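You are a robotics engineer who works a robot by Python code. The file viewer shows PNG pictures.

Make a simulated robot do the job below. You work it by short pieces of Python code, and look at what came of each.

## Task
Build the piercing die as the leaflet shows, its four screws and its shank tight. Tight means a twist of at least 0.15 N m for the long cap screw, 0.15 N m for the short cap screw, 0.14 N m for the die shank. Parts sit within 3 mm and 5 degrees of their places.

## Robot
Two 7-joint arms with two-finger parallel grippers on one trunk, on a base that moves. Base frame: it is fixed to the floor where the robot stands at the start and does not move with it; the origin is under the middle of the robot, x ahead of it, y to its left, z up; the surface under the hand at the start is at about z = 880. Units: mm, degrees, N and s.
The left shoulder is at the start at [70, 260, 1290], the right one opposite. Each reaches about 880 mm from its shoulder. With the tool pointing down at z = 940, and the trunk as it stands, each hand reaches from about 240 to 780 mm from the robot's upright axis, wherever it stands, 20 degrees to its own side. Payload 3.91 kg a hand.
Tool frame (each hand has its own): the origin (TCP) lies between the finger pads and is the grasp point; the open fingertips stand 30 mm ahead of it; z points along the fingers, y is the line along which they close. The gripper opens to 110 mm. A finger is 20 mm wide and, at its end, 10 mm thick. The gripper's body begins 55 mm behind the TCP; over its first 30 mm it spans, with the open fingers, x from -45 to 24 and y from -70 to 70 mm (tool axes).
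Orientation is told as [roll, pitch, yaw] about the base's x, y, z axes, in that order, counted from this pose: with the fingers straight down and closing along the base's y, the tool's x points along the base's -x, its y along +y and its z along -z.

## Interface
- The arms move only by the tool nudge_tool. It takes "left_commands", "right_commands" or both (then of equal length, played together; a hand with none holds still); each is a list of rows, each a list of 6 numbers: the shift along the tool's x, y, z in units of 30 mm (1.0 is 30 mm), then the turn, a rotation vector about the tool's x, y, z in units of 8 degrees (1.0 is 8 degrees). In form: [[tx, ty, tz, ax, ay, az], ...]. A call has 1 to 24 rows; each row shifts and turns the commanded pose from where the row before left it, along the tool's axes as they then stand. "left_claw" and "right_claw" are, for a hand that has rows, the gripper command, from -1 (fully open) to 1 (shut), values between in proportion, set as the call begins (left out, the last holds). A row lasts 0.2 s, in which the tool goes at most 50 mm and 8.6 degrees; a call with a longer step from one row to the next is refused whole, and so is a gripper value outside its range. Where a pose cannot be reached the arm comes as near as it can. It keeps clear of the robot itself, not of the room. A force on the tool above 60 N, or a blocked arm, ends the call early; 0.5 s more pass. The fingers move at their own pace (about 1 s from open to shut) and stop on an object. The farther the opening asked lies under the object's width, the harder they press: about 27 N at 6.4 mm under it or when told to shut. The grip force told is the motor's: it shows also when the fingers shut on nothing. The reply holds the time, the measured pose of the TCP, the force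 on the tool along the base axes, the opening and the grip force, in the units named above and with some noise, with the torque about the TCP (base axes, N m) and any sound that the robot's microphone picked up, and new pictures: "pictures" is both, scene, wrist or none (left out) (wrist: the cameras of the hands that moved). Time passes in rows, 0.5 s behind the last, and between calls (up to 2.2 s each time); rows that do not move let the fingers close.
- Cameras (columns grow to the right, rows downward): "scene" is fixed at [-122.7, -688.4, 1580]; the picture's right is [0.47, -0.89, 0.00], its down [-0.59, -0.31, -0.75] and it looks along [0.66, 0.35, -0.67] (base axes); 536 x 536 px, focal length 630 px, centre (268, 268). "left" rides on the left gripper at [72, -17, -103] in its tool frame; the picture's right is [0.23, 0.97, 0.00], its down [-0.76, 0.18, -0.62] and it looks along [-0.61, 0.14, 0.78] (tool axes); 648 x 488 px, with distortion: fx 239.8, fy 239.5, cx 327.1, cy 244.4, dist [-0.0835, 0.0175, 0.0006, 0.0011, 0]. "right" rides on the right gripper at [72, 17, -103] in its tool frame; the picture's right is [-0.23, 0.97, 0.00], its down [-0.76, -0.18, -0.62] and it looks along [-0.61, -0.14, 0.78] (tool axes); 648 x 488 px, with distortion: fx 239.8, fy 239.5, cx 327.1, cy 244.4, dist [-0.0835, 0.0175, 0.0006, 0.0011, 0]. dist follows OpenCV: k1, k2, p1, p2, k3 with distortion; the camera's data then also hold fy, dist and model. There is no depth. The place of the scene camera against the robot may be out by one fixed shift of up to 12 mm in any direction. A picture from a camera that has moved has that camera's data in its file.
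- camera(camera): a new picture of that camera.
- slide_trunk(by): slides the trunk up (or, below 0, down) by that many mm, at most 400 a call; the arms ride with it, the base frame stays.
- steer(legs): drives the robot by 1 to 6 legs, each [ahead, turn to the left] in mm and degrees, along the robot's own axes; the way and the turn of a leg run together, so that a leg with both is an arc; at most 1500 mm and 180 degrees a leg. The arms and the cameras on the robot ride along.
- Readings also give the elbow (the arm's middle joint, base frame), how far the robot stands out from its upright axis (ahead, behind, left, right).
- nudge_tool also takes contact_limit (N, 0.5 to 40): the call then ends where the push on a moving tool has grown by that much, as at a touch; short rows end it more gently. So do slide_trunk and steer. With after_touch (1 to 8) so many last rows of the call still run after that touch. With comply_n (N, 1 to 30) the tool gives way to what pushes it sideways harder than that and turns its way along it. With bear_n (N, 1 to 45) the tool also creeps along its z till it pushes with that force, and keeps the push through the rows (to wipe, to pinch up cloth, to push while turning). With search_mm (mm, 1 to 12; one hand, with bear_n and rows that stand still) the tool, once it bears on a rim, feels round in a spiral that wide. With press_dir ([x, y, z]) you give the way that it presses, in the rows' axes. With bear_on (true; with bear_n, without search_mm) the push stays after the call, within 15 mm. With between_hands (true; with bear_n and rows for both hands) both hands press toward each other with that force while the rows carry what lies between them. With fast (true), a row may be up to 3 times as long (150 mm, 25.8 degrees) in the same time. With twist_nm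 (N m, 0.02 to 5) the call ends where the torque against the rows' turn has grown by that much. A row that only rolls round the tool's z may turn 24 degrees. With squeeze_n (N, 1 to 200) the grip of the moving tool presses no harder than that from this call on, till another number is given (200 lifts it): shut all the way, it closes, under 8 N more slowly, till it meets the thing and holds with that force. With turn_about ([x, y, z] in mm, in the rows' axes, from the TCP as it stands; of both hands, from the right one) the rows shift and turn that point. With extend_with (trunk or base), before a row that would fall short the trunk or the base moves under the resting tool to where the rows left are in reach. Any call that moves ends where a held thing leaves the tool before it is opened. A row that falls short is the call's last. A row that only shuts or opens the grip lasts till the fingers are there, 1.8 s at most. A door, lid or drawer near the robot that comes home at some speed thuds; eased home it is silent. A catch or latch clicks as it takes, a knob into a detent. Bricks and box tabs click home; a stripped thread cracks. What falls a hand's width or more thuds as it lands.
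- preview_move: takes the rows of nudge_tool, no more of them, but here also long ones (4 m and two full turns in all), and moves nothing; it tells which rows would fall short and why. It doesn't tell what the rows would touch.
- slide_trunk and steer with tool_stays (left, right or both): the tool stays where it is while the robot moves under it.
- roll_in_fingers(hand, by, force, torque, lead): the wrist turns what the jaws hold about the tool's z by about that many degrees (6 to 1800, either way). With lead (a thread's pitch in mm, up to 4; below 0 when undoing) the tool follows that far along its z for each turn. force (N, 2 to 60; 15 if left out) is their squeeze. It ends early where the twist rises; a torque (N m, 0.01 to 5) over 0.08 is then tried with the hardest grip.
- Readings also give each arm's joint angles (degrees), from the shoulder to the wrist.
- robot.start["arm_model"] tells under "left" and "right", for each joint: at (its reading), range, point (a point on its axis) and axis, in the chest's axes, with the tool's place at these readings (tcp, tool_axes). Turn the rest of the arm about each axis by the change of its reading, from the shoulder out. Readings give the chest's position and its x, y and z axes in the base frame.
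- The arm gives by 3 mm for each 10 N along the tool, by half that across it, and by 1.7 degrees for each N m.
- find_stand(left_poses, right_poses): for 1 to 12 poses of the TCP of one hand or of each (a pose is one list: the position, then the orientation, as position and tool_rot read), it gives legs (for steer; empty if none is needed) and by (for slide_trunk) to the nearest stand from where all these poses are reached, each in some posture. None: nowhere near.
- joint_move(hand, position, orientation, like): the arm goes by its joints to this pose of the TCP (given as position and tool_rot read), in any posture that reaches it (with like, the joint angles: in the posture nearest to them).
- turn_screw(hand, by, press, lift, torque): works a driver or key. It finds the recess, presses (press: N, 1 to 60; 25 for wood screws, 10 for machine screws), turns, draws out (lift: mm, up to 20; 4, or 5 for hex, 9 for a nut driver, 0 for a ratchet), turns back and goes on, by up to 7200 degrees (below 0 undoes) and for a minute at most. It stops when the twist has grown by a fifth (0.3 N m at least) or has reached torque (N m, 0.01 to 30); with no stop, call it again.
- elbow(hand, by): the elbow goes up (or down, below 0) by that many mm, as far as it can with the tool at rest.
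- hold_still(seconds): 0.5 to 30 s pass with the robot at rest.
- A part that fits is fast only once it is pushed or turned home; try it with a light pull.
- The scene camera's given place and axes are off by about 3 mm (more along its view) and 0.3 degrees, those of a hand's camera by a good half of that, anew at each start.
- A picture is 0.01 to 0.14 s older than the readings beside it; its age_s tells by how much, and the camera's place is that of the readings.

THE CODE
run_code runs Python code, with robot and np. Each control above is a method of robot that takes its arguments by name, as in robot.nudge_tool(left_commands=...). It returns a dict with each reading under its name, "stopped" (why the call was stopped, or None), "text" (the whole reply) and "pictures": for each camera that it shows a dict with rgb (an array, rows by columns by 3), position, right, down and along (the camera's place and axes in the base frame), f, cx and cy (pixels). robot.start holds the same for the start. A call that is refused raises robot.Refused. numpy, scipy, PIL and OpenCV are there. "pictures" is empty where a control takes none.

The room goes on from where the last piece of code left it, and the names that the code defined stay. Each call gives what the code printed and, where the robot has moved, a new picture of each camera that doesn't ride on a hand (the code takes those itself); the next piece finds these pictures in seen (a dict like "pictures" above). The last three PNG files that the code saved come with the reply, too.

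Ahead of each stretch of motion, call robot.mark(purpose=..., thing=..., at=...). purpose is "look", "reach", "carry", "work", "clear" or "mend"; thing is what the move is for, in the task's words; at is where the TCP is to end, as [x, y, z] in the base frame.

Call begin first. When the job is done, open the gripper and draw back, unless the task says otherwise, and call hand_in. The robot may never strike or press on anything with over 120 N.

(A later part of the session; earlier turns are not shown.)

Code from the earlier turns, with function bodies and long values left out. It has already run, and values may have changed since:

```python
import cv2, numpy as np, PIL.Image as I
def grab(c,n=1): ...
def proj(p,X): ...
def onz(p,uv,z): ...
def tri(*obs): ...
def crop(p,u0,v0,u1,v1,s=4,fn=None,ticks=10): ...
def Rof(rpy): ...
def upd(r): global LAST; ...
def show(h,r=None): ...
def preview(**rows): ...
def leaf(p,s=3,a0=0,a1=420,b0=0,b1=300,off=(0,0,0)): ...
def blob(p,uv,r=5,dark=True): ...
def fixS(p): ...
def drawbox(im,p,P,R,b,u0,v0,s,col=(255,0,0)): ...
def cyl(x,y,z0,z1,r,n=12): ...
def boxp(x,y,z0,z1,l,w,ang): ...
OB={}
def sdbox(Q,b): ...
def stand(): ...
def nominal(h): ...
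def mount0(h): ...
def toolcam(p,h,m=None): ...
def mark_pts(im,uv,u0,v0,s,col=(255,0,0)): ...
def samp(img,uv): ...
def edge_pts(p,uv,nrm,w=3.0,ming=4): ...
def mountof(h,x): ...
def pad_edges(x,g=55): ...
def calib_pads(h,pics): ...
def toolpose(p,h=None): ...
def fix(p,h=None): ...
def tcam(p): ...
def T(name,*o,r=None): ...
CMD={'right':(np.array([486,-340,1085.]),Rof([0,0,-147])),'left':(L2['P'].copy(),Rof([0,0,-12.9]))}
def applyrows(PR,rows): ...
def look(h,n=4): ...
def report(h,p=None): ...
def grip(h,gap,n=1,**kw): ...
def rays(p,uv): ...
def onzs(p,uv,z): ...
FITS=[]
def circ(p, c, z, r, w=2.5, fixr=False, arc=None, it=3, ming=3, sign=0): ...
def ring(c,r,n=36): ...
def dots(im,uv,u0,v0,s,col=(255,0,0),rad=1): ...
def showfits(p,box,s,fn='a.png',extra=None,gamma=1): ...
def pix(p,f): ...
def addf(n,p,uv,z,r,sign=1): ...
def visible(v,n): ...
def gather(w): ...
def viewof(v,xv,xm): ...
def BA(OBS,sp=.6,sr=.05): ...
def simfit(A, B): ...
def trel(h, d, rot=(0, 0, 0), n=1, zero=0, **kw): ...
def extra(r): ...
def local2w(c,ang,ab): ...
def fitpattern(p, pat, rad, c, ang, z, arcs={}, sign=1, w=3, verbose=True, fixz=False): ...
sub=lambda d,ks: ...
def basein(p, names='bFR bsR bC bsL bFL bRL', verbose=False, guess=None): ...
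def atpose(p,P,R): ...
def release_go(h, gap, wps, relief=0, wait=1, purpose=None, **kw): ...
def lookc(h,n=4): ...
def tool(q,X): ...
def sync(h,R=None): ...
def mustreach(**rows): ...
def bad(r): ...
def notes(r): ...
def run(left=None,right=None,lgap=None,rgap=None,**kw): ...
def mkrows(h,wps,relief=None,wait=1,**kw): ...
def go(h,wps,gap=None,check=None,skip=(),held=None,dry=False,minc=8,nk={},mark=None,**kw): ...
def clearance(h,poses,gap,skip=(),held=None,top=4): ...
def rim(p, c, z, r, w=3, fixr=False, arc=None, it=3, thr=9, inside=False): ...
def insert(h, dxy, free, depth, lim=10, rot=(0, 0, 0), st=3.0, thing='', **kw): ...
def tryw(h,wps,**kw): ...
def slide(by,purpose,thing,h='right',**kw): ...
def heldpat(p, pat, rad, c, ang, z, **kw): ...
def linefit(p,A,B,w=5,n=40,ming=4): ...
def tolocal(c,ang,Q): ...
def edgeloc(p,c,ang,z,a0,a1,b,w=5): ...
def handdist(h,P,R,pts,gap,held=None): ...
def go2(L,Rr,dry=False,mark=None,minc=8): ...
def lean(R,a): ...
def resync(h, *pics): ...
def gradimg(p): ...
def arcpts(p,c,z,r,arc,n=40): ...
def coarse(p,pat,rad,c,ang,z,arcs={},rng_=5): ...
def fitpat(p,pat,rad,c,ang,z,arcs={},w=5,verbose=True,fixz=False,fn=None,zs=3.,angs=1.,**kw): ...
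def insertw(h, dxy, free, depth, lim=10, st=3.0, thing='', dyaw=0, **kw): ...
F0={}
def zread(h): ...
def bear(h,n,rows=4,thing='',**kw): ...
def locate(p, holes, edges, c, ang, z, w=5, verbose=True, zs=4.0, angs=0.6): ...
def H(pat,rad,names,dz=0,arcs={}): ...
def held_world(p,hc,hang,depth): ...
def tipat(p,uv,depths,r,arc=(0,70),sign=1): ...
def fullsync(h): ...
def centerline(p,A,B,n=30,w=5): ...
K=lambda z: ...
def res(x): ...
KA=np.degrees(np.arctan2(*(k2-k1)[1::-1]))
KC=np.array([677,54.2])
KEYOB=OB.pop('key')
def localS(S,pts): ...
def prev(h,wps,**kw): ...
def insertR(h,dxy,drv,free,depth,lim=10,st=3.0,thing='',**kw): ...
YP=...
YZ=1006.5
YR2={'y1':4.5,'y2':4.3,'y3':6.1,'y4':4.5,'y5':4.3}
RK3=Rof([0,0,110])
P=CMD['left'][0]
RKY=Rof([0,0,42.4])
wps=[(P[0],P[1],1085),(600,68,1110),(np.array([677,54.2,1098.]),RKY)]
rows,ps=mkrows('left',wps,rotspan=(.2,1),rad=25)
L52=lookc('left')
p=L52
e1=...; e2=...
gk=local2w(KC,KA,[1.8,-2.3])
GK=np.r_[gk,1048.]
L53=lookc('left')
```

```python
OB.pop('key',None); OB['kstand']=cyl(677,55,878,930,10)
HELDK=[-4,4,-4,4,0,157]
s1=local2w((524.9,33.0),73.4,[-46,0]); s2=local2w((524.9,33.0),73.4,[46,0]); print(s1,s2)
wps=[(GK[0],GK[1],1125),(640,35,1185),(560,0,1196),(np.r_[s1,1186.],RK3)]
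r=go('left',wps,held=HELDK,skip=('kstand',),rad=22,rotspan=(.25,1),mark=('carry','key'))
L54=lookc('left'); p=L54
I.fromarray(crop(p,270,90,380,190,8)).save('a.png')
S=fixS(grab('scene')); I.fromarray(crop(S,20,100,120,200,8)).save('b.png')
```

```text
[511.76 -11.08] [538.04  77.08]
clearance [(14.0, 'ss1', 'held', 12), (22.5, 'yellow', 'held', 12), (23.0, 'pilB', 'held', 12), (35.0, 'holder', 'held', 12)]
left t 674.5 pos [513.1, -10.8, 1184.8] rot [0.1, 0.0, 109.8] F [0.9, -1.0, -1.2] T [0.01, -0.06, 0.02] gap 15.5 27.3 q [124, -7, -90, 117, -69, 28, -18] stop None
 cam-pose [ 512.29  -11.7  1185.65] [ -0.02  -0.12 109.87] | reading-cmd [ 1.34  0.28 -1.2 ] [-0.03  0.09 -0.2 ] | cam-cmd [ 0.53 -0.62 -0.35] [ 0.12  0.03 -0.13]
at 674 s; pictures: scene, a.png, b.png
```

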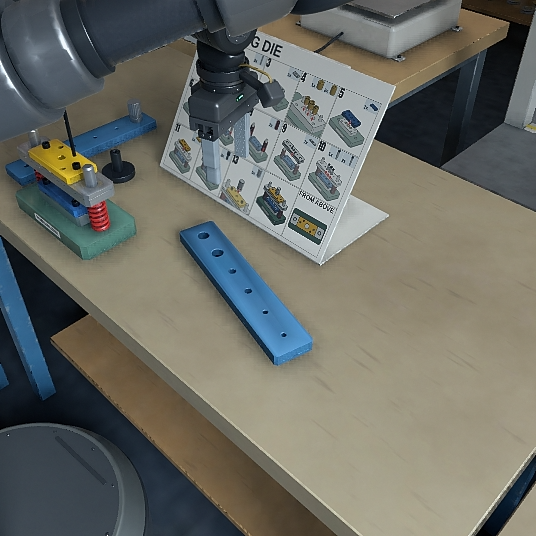

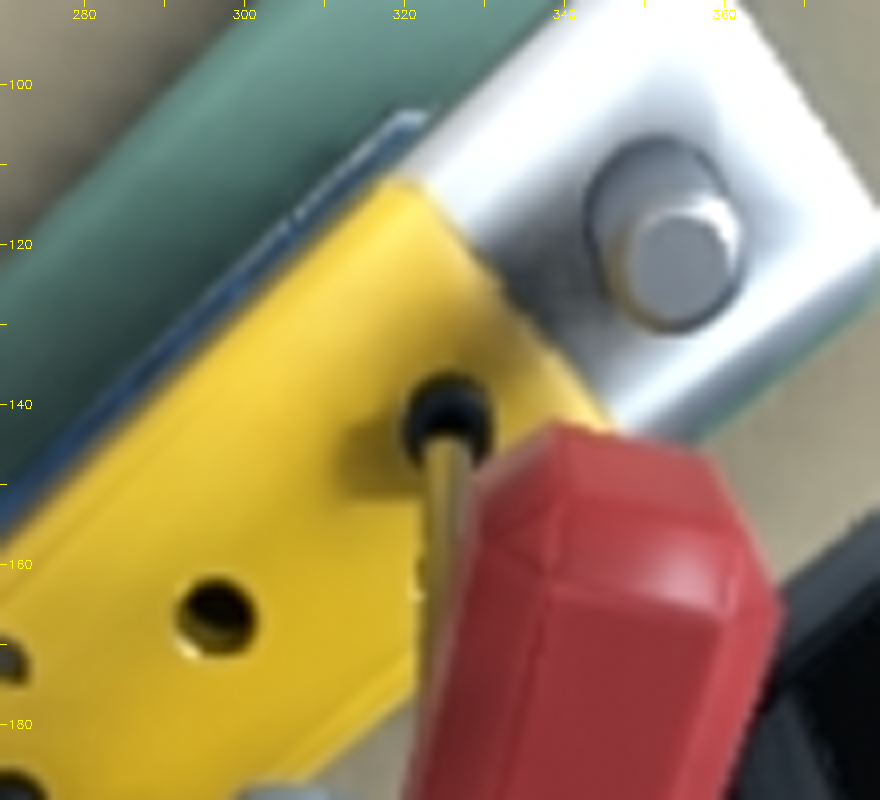

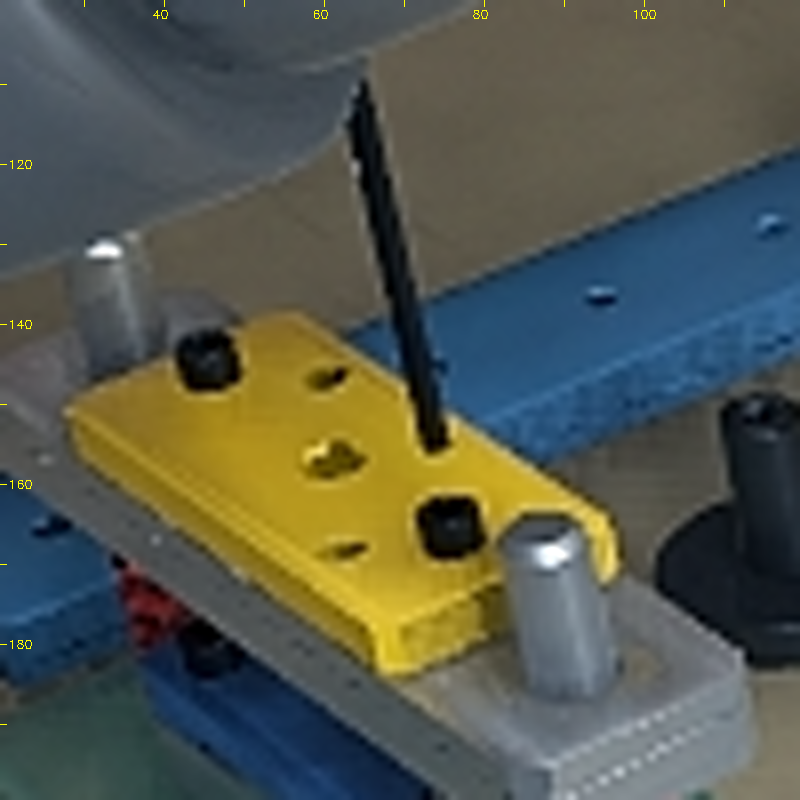

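```python
FITS.clear()
zh=1015.2
fh=circ(p,onz(p,(325.3,141),zh-7.5),zh-7.5,6.5,w=2,arc=(0,85),sign=1,fixr=True); print('head foot',fh)
fs=circ(p,onz(p,(325.2,143),zh),zh,3.3,w=1.5,arc=(0,80),sign=1,fixr=True); print('socket',fs)
t=tipat(p,(325.4,146.8),[153,155,157],3.2,arc=(0,70),sign=-1)
print([(p['P']+p['R']@x).round(2) for x in t])
Xt,e1=tri((p,(325.4,146.8)),(S,(73.6,154.8))); Xh,e2=tri((p,proj(p,np.r_[fh[:2],zh])),(S,(75.8,163.9))); print(Xt,e1,Xh,e2,Xh-Xt)
showfits(p,(310,128,342,160),24,'a.png')
```

```text
head foot [ 510.79   -9.36 1007.7     6.5     0.11   50.  ]
socket [ 511.01   -9.59 1015.2     3.3     0.1    50.  ]
tip [array([ -0.44,  -0.44, 153.  ]), array([ -0.98,  -0.32, 155.  ]), array([ -1.53,  -0.23, 157.  ])]
[array([ 511.86,  -10.4 , 1033.  ]), array([ 511.57,   -9.94, 1031.  ]), array([ 511.29,   -9.45, 1029.  ])]
[ 512.38  -11.11 1032.41] [0.57, 0.57] [ 511.77  -10.66 1015.8 ] [1.41, 1.41] [ -0.61   0.44 -16.61]
at 674 s; pictures: a.png
```

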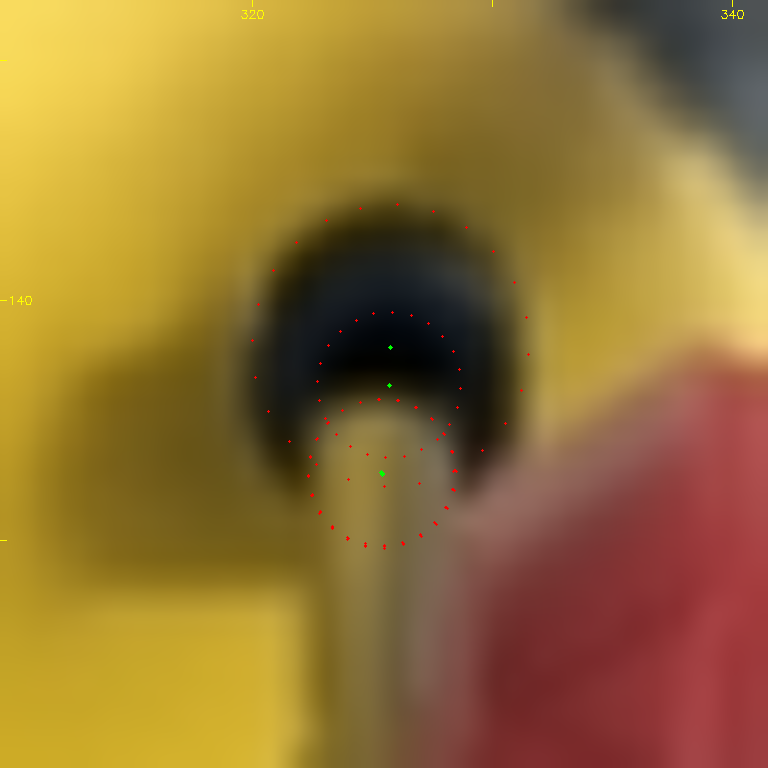

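```python
P,R=CMD['left']
r=go('left',[(P+[-.62,.45,-11],R)],held=None,mark=('work','short cap screw (first)'))
PK1=CMD['left'][0].copy()
r=upd(robot.turn_screw(hand='left',by=900,press=10,lift=5,torque=0.35)); show('left'); notes(r); print(r['text'][-330:])
fullsync('left'); L55=lookc('left')
I.fromarray(crop(L55,270,90,380,190,8)).save('a.png')
S=fixS(grab('scene')); I.fromarray(crop(S,20,100,120,200,8)).save('b.png')
```

```text
clearance [(115.6, 'pilB', 'tip', 1), (130.0, 'ss1', 'tip', 1), (138.5, 'yellow', 'tip', 1), (146.5, 'ss2', 'tip', 1)]
left t 675.1 pos [512.0, -11.7, 1175.7] rot [0.2, -0.1, 109.7] F [0.2, 0.1, -0.5] T [-0.01, -0.04, 0.0] gap 15.5 27.0 q [124, -8, -91, 118, -68, 26, -17] stop None
left t 728.6 pos [512.5, -10.2, 1165.9] rot [0.1, 0.1, 47.8] F [-0.5, -0.4, -0.6] T [-0.02, -0.03, 0.0] gap 15.5 27.0 q [125, -8, -95, 119, -63, 26, -78] stop the twist has grown
  >> turned: 49.0
  >> stopped: the twist has grown
bow: [429.5, -454.2, 1422.0]
trunk travel left (down, up): [-805.0, 135.0]
robot x, y, heading: [212.2, 112.3, -12.8]
stands out: [482.0, 284.0, 324.0, 579.0]
chest position: [214.4, 108.4, 1294.7]
chest axes: [[0.9748, -0.2233, -0.0003], [0.2233, 0.9748, 0.0002], [0.0003, -0.0002, 1.0]]
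turned: 49.0
stopped: the twist has grown
 cam-pose [ 513.38  -11.09 1164.6 ] [ 0.05  0.17 47.84] | reading-cmd [-0.44  0.44  0.65] [ 0.04 -0.   -0.02] | cam-cmd [ 0.44 -0.44 -0.65] [-0.04  0.    0.02]
at 729 s; pictures: scene, a.png, b.png
```

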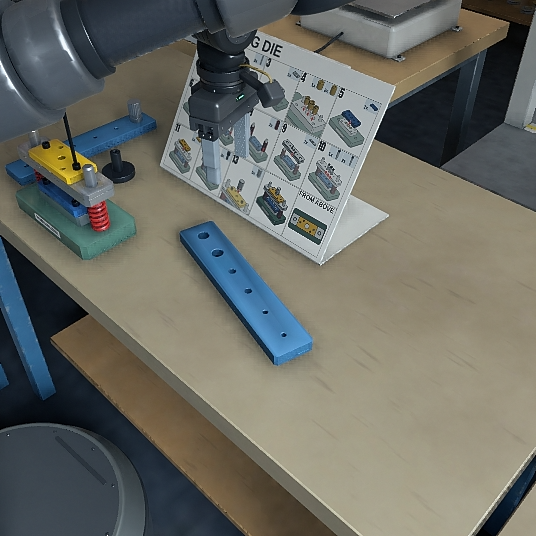

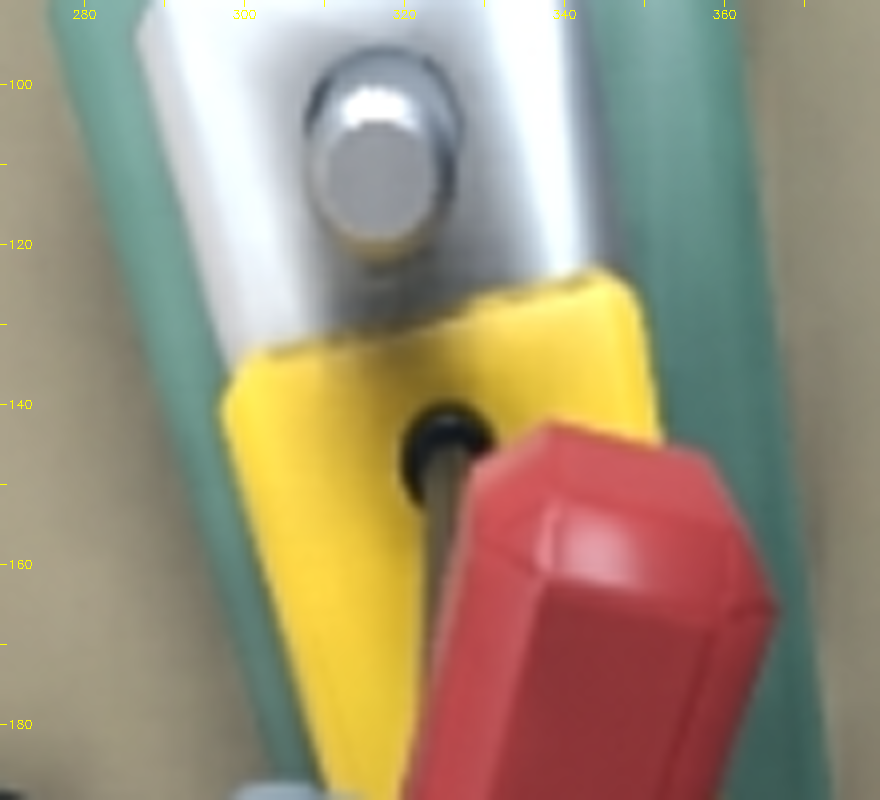

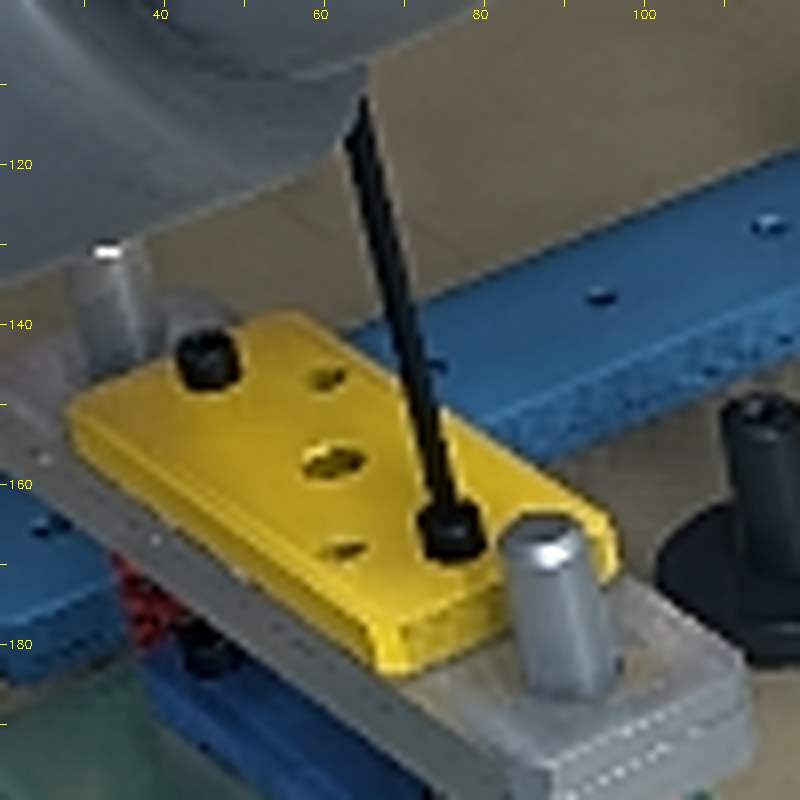

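```python
P,R=CMD['left']
tg=P[:2]+(s2-s1)
wps=[(P[0],P[1],1188),(np.r_[tg,1185.],RK3)]
r=go('left',wps,held=HELDK,skip=('ss1','yellow'),rad=10,rotspan=(.22,1),mark=('carry','key'),minc=5)
L56=lookc('left'); p=L56
I.fromarray(crop(p,270,90,380,190,8)).save('a.png')
S=fixS(grab('scene')); I.fromarray(crop(S,20,100,120,200,8)).save('b.png')
```

```text
clearance [(13.0, 'ss2', 'held', 10), (14.3, 'holder', 'held', 0), (23.5, 'pilB', 'held', 0), (23.7, 'pilA', 'held', 10)]
left t 731.0 pos [539.3, 78.0, 1185.0] rot [-0.3, 0.3, 109.8] F [0.8, -0.3, -0.6] T [0.02, -0.01, -0.02] gap 15.5 26.7 q [125, 6, -92, 132, -66, 26, -17] stop None
 cam-pose [ 538.99   77.37 1185.38] [ -0.29   0.19 109.82] | reading-cmd [0.08 0.48 0.  ] [-0.18 -0.38 -0.2 ] | cam-cmd [-0.23 -0.15  0.38] [-0.08 -0.34 -0.18]
at 731 s; pictures: scene, a.png, b.png
```

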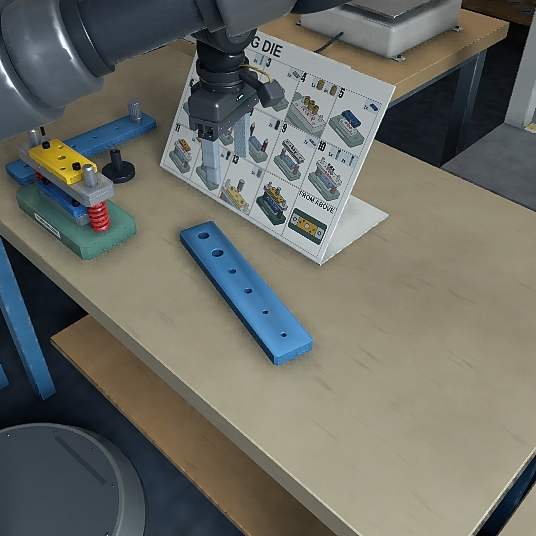

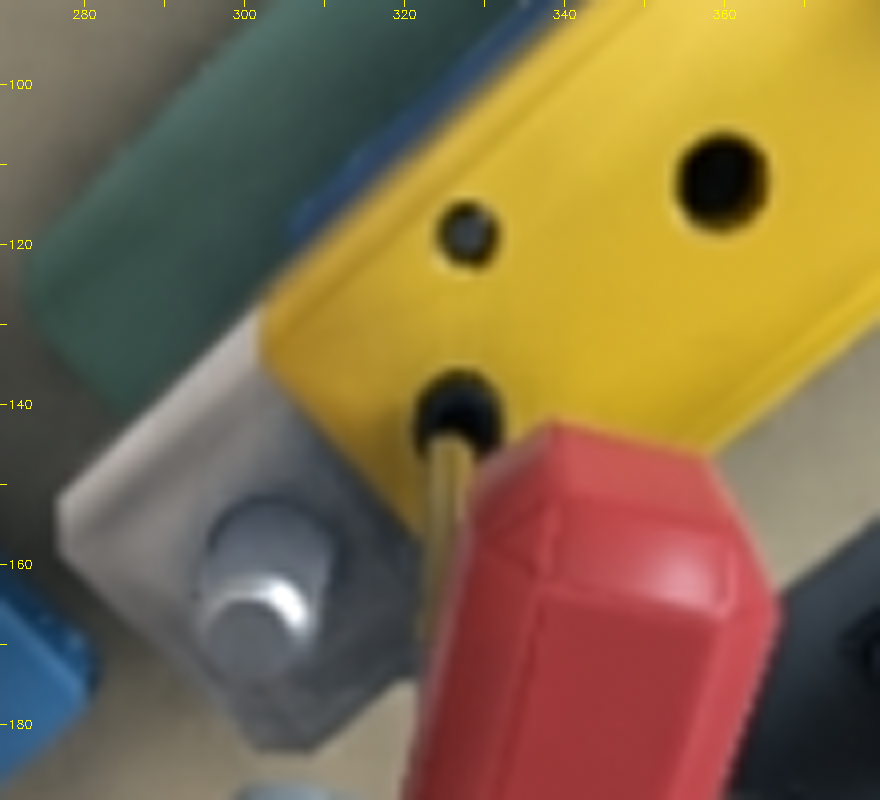

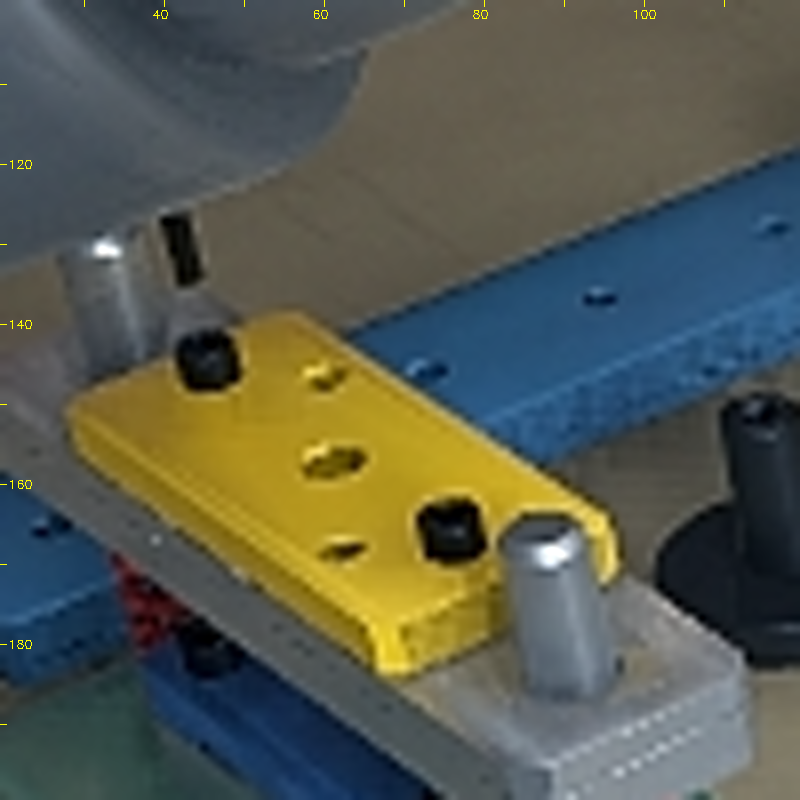

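```python
FITS.clear()
zh=1014.6
fh=circ(p,onz(p,(326.8,141.5),zh-7.5),zh-7.5,6.5,w=2,arc=(0,85),sign=1,fixr=True); print('head foot',fh)
fs=circ(p,onz(p,(326.7,143),zh),zh,3.3,w=1.5,arc=(0,80),sign=1,fixr=True); print('socket',fs)
t=tipat(p,(325.6,146.8),[154,155],3.2,arc=(0,70),sign=-1)
print([(p['P']+p['R']@x).round(2) for x in t])
Xt,e1=tri((p,proj(p,p['P']+p['R']@t[1])),(S,(43.2,134.2))); Xh,e2=tri((p,proj(p,np.r_[fh[:2],zh])),(S,(45.3,142.9))); print(Xt,e1,Xh,e2,Xh-Xt)
showfits(p,(310,128,342,160),24,'a.png')
```

```text
head foot [ 538.54   77.7  1007.1     6.5     0.14   50.  ]
socket [ 538.7    77.01 1014.6     3.3     0.1    47.  ]
tip [array([ -0.38,  -0.2 , 154.  ]), array([ -0.65,  -0.14, 155.  ])]
[array([ 540.25,   77.59, 1031.  ]), array([ 540.1 ,   77.82, 1030.  ])]
[ 540.28   77.52 1031.52] [0.08, 0.08] [ 538.95   77.16 1015.8 ] [0.35, 0.35] [ -1.33  -0.36 -15.72]
at 731 s; pictures: a.png
```

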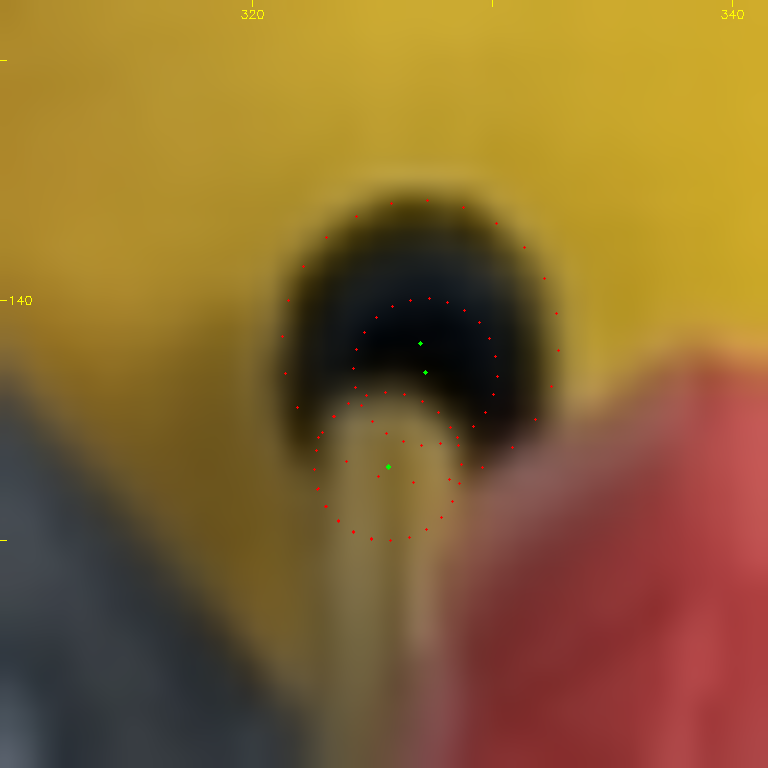

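```python
P,R=CMD['left']
r=go('left',[(P+[-1.45,-.35,-10.5],R)],held=None,mark=('work','short cap screw (second)'))
r=upd(robot.turn_screw(hand='left',by=900,press=10,lift=5,torque=0.35)); show('left'); notes(r); print(r['text'][-130:])
fullsync('left'); L57=lookc('left')
I.fromarray(crop(L57,270,90,380,190,8)).save('a.png')
S=fixS(grab('scene')); I.fromarray(crop(S,20,100,120,200,8)).save('b.png')
```

```text
clearance [(115.1, 'pilA', 'tip', 1), (129.5, 'ss2', 'tip', 1), (138.0, 'yellow', 'tip', 1), (146.2, 'ss1', 'tip', 1)]
left t 731.7 pos [538.0, 77.9, 1175.7] rot [-0.3, 0.3, 109.7] F [0.0, 0.2, -0.3] T [0.03, 0.02, 0.01] gap 15.5 26.9 q [124, 6, -93, 133, -66, 25, -16] stop None
left t 774.3 pos [538.6, 77.3, 1165.2] rot [0.1, -0.8, 27.4] F [-1.1, 0.7, 1.0] T [0.07, -0.06, 0.0] gap 15.5 27.2 q [120, 5, -90, 132, -72, 23, -98] stop the twist has grown
  >> turned: 156.0
  >> stopped: the twist has grown
st axes: [[0.9748, -0.2233, -0.0004], [0.2233, 0.9748, 0.0002], [0.0003, -0.0003, 1.0]]
turned: 156.0
stopped: the twist has grown
 cam-pose [ 539.6    75.54 1165.75] [ 0.09 -0.8  27.48] | reading-cmd [-0.5   0.88 -0.27] [ 0.    0.   -0.04] | cam-cmd [ 0.5  -0.88  0.27] [-0.   -0.    0.04]
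at 774 s; pictures: scene, a.png, b.png
```

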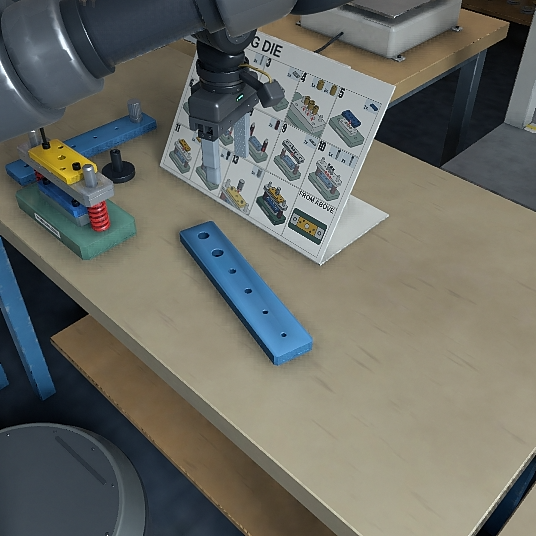

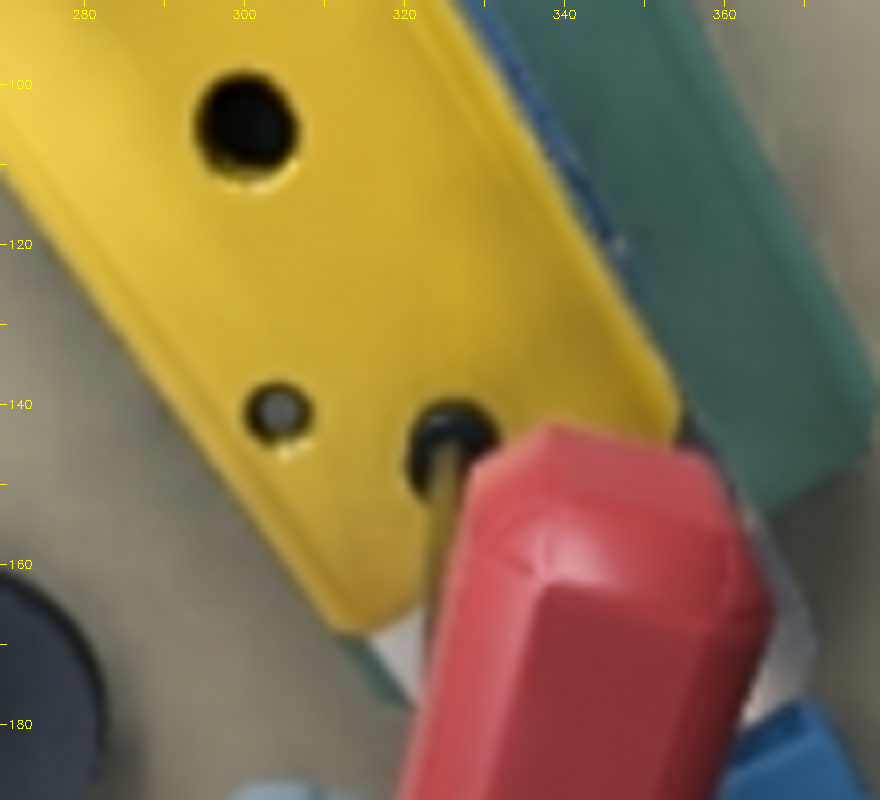

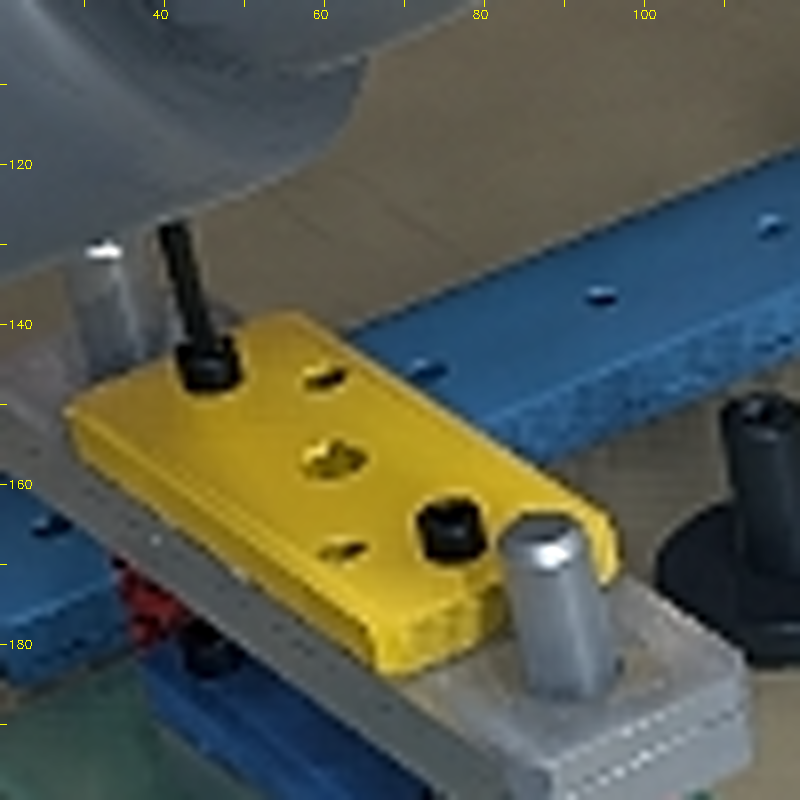

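```python
P,R=CMD['left']
wps=[(P[0],P[1],1192),(610,63,1188),(670,56,1140),(np.array([677.2,55.5,1102.]),RKY)]
r=go('left',wps,held=HELDK,skip=('ss2','yellow'),rad=14,rotspan=(.2,.9),mark=('carry','key'),minc=5)
L58=lookc('left'); p=L58
I.fromarray(crop(p,280,95,380,195,8)).save('a.png')
S=fixS(grab('scene')); I.fromarray(crop(S,85,115,145,190,11)).save('b.png')
```

```text
clearance [(14.5, 'holder', 'held', 0), (15.0, 'kstand', 'held', 7), (22.9, 'pilA', 'held', 1), (42.9, 'sprA', 'held', 0)]
left t 776.2 pos [678.6, 55.2, 1102.4] rot [0.1, 0.1, 42.3] F [-0.6, 0.5, -1.0] T [0.0, 0.01, 0.0] gap 15.5 26.9 q [114, 7, -110, 107, -67, 18, -115] stop None
 cam-pose [ 678.38   54.78 1101.67] [ 0.19  0.23 42.3 ] | reading-cmd [ 1.4 -0.3  0.4] [ 0.01  0.14 -0.1 ] | cam-cmd [ 1.18 -0.72 -0.33] [-0.02  0.3  -0.1 ]
at 776 s; pictures: scene, a.png, b.png
```

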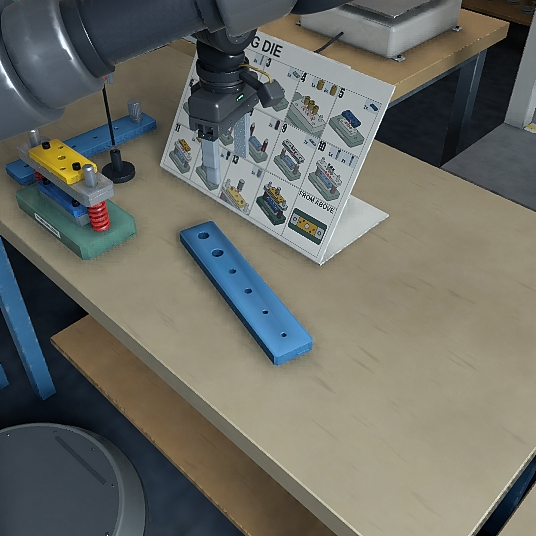

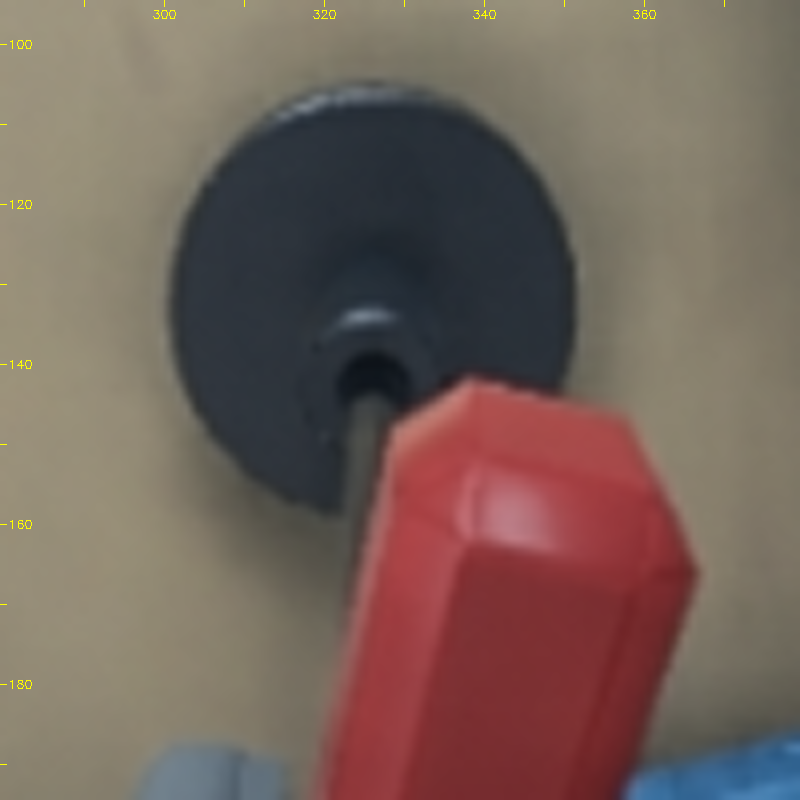

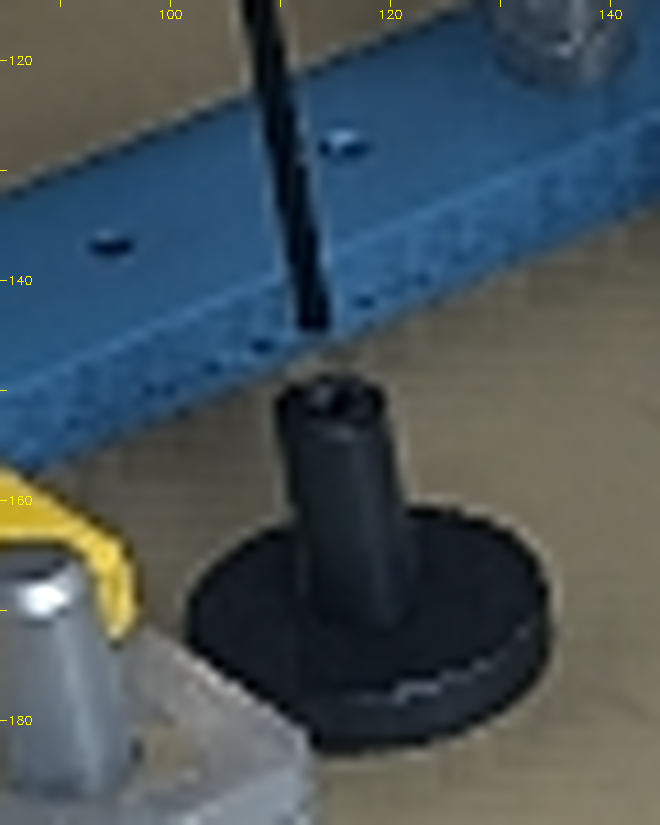

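```python
FITS.clear()
fm=circ(p,onz(p,(326.2,143),929.5),929.5,5,w=1.8,arc=(0,85),sign=1); print('mouth',fm)
t=tipat(p,(325.6,146.8),[154.5],3.2,arc=(0,70),sign=-1); tipw=p['P']+p['R']@t[0]; print(tipw)
Xt,e1=tri((p,proj(p,tipw)),(S,(113,143.8))); Xh,e2=tri((p,proj(p,fm[:3])),(S,(114.7,151))); print(Xh-Xt)
d=fm[:2]-tipw[:2]; print(d); assert np.linalg.norm(d)<3
F0['left']=-.8
r=insertw('left',d,12,42.5,lim=6,st=3.0,thing='key')
L59=lookc('left')
I.fromarray(crop(L59,220,60,440,300,4)).save('a.png')
```

```text
mouth [677.25  57.21 929.5    5.32   0.01  50.  ]
tip [array([ -0.46,   0.28, 154.5 ])]
[676.76  56.   947.5 ]
[  0.55   0.36 -16.1 ]
[0.49 1.2 ]
left t 780.1 pos [678.3, 56.4, 1048.7] rot [0.1, 0.2, 42.3] F [-0.4, -0.1, -0.8] T [-0.04, 0.0, -0.02] gap 15.5 27.0 q [109, 6, -114, 107, -64, 12, -115] stop None
went down 54.1 of 54.5
 cam-pose [ 679.28   55.39 1047.25] [ 0.1   0.3  42.32] | reading-cmd [ 0.61 -0.3   1.2 ] [-0.06  0.22 -0.1 ] | cam-cmd [ 1.59 -1.32 -0.25] [-0.13  0.29 -0.08]
at 780 s; pictures: scene, a.png
```

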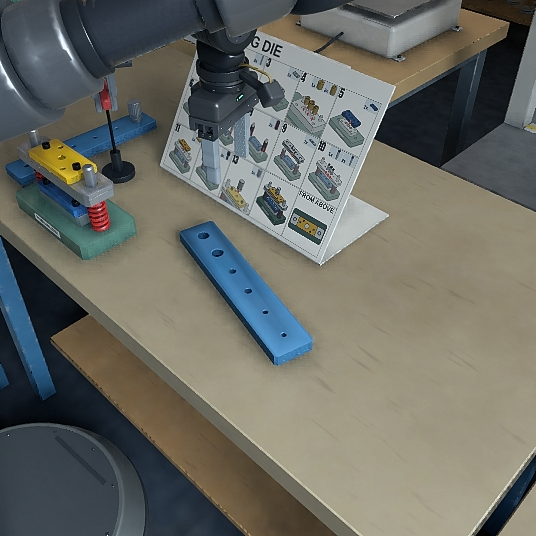

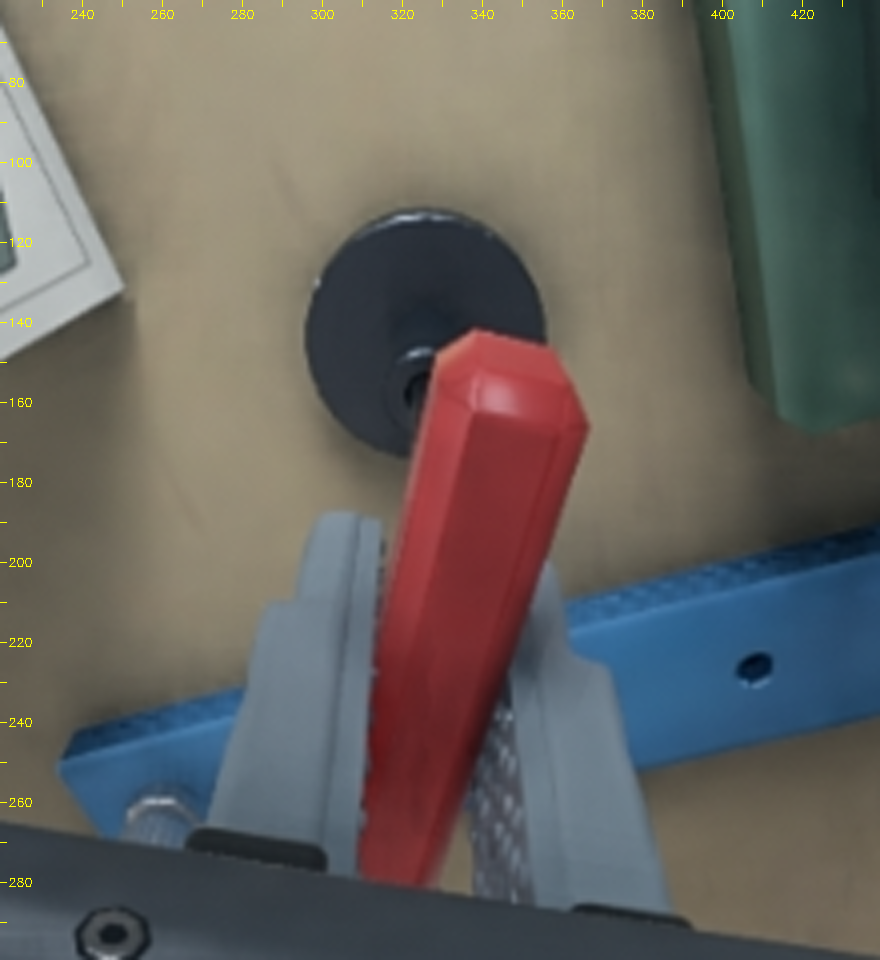

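```python
OB['key']=KEYOB; OB.pop('kstand',None)
P,R=CMD['left']
wps=[(P[0],P[1],1100),(760,100,1100),(838,133,1040),(np.array([842.2,133.5,985.]),RK3)]
r=go('left',wps,gap=44,relief=0.01,wait=2,rad=22,rotspan=(.25,.95),skip=('shank',),mark=('reach','die shank'),minc=5)
L60=lookc('left'); p=L60; FITS.clear()
for z in (938,940,942,944): print('shank',circ(p,(842.2,133.5),z,13.4,w=5))
showfits(p,(270,110,390,250),6,'a.png')
```

```text
clearance [(13.1, 'key', 'fing', 0), (58.0, 'rackL', 'tip', 12), (73.4, 'leaflet', 'cam', 8), (80.5, 'yellow', 'tip', 0)]
left t 784.1 pos [841.6, 134.0, 985.0] rot [0.1, 0.0, 110.1] F [0.0, -0.7, -0.9] T [-0.02, 0.0, -0.02] gap 44.5 0.0 q [98, 13, -117, 74, -67, 14, -85] stop None
 cam-pose [842.73 133.68 985.66] [  0.25   0.01 110.04] | reading-cmd [-0.6  0.5  0. ] [-0.03  0.09  0.1 ] | cam-cmd [0.53 0.18 0.66] [-0.1   0.23  0.04]
shank [842.16 135.09 938.    13.99   0.14  60.  ]
shank [842.71 134.27 940.    13.81   0.14  60.  ]
shank [843.24 133.39 942.    13.61   0.14  60.  ]
shank [843.79 132.55 944.    13.43   0.14  60.  ]
at 784 s; pictures: scene, a.png
```

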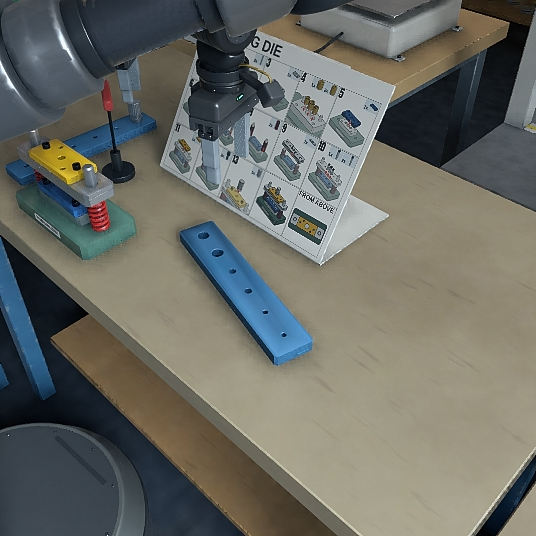

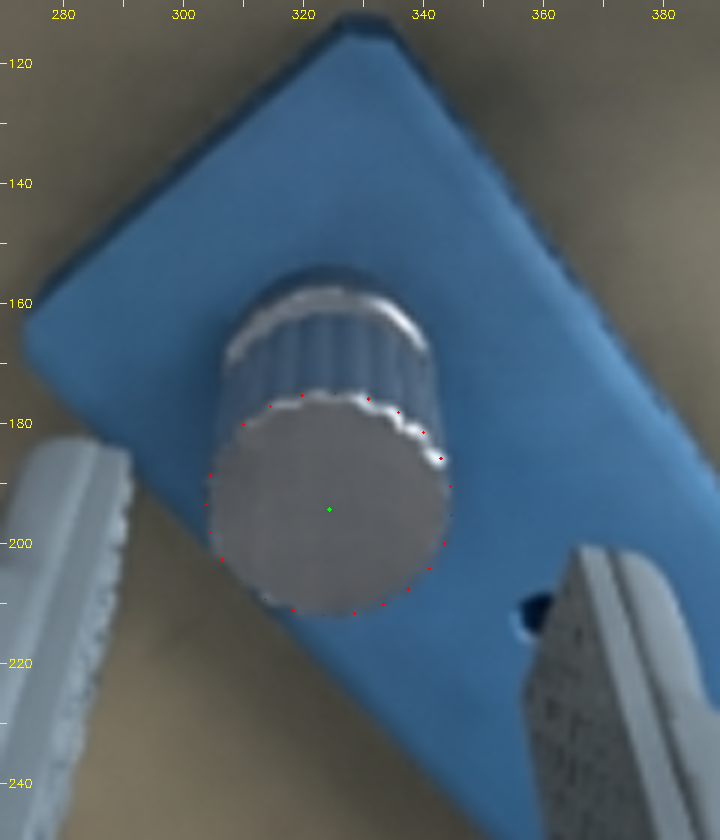

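```python
GS=np.array([843.1,133.9,946.])
r=go('left',[(GS,RK3)],step=20,skip=('shank',),mark=('reach','die shank'))
r=grip('left',0)
L61=lookc('left')
OB.pop('shank',None)
wps=[(GS[0],GS[1],1000),(790,150,1085),(660,135,1115),(575,60,1108),(np.array([524.9,33.0,1094.]),RK3)]
r=go('left',wps,held=[-16,16,-16,16,4,65],skip=('rackL',),rad=30,mark=('carry','die shank'))
L62=lookc('left'); p=L62; FITS.clear()
I.fromarray(crop(p,220,90,440,270,4)).save('a.png')
S=fixS(grab('scene')); I.fromarray(crop(S,20,100,120,200,8)).save('b.png')
```

```text
clearance [(19.0, 'rackL', 'tip', 4), (75.8, 'key', 'body', 0), (84.4, 'leaflet', 'cam', 0), (190.6, 'holder', 'body', 4)]
left t 785.3 pos [843.3, 135.3, 946.0] rot [0.1, -0.1, 110.0] F [-0.6, 0.1, 1.0] T [0.01, 0.03, 0.0] gap 44.5 0.2 q [94, 12, -118, 71, -65, 12, -87] stop None
left t 786.3 pos [843.6, 135.2, 945.6] rot [0.1, -0.1, 110.0] F [0.2, -0.2, 0.9] T [0.02, -0.01, -0.01] gap 27.5 26.9 q [94, 12, -118, 71, -65, 12, -87] stop None
  >> left_mean force: [0.18, 0.06, 0.22]
  >> right_mean force: [0.34, 0.1, -0.11]
 cam-pose [842.55 132.84 946.41] [  0.3    0.07 110.08] | reading-cmd [ 0.5  1.3 -0.4] [0.06 0.13 0.  ] | cam-cmd [-0.55 -1.06  0.41] [-0.16  0.26  0.08]
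clearance [(21.3, 'ss2', 'held', 12), (22.5, 'yellow', 'held', 13), (22.7, 'ss1', 'held', 13), (30.7, 'pilA', 'held', 10)]
left t 789.4 pos [522.8, 32.8, 1094.0] rot [0.1, 0.0, 110.0] F [0.8, -0.1, -1.5] T [-0.02, 0.02, 0.01] gap 27.5 26.9 q [115, -5, -100, 127, -64, 12, -14] stop None
 cam-pose [ 524.12   33.87 1093.85] [  0.22   0.09 110.05] | reading-cmd [-2.1 -0.2  0. ] [-0.03  0.09  0.  ] | cam-cmd [-0.78  0.87 -0.15] [-0.16  0.18  0.05]
at 789 s; pictures: scene, a.png, b.png
```

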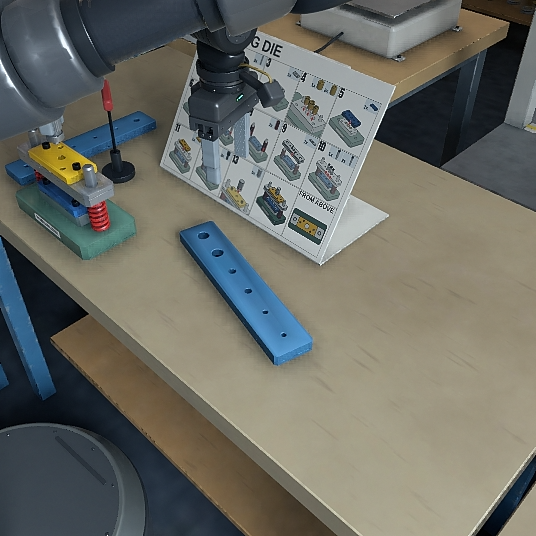

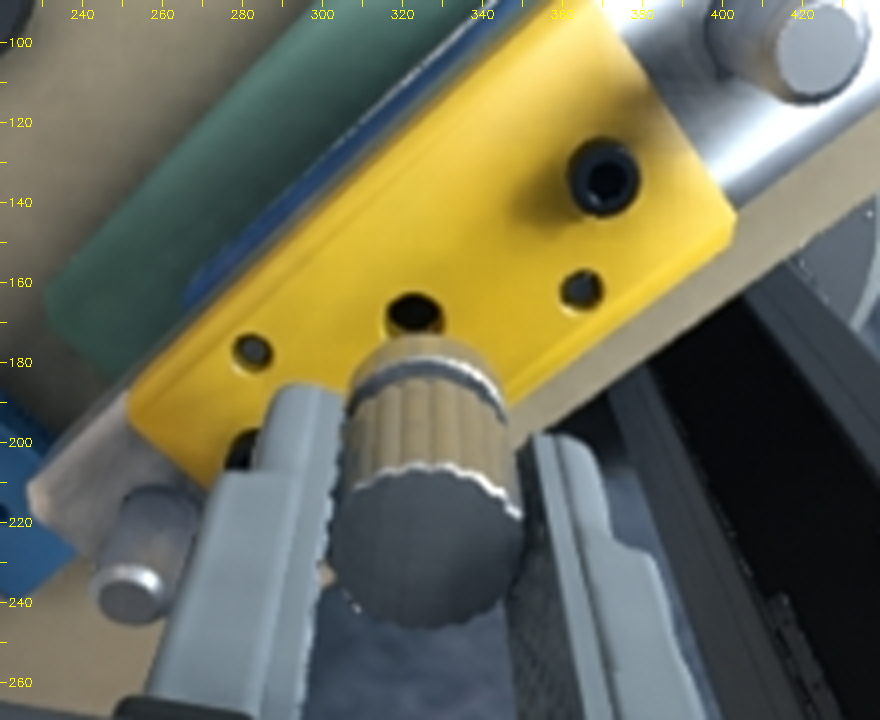

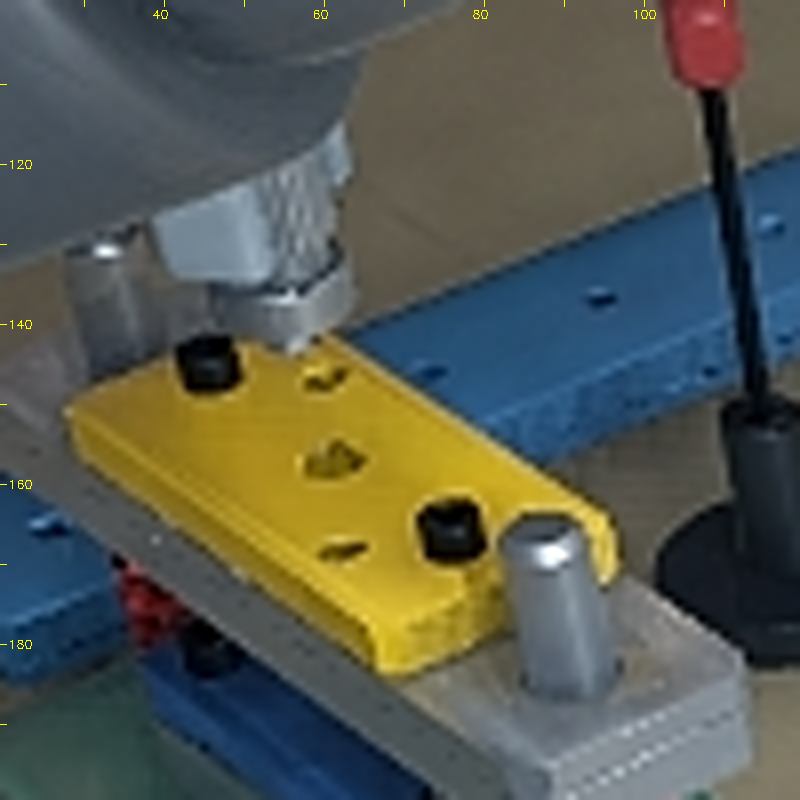

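```python
FITS.clear()
c,a,z=locate(p,H(YP,YR2,'y2 y3 y5',arcs={'y3':(0,100)}),[],(526,34.3),73.4,1006.5,zs=3,angs=1)
q=atpose(p,np.zeros(3),np.diag([1.,-1,-1]))
for d in (3.5,5,6.5): print('top',circ(q,onz(q,(326.3,227),-d),-d,13.7,w=3,arc=(0,70)), circ(q,onz(q,(326.3,227),-d),-d,13.7,w=3,arc=(180,70)))
for d in (47,49,51): print('collar',circ(q,onz(q,(326,192),-d),-d,15,w=3,arc=(0,65),sign=1))
showfits(p,(290,150,365,255),8,'a.png')
```

```text
located [526.61  34.06] 73.48 1005.93 | y2 [0.02 0.02] r4.4 y3 [-0.03 -0.04] r6.2 y5 [0.01 0.01] r4.3 | edges []
top [-0.43 -0.07 -3.5  13.94  0.19 50.  ] [ 1.28 -0.11 -3.5  13.42  0.15 50.  ]
top [-1.36 -0.2  -5.   14.01  0.2  50.  ] [ 0.24 -0.36 -5.   13.58  0.16 50.  ]
top [-2.28 -0.35 -6.5  14.11  0.19 50.  ] [-0.76 -0.59 -6.5  13.78  0.16 50.  ]
collar [ -1.26  -2.62 -47.    16.75   0.07  15.  ]
collar [ -4.11  -8.38 -49.    22.73   0.13  20.  ]
collar [ -1.79  -0.3  -51.    14.09   0.01  18.  ]
at 789 s; pictures: a.png
```

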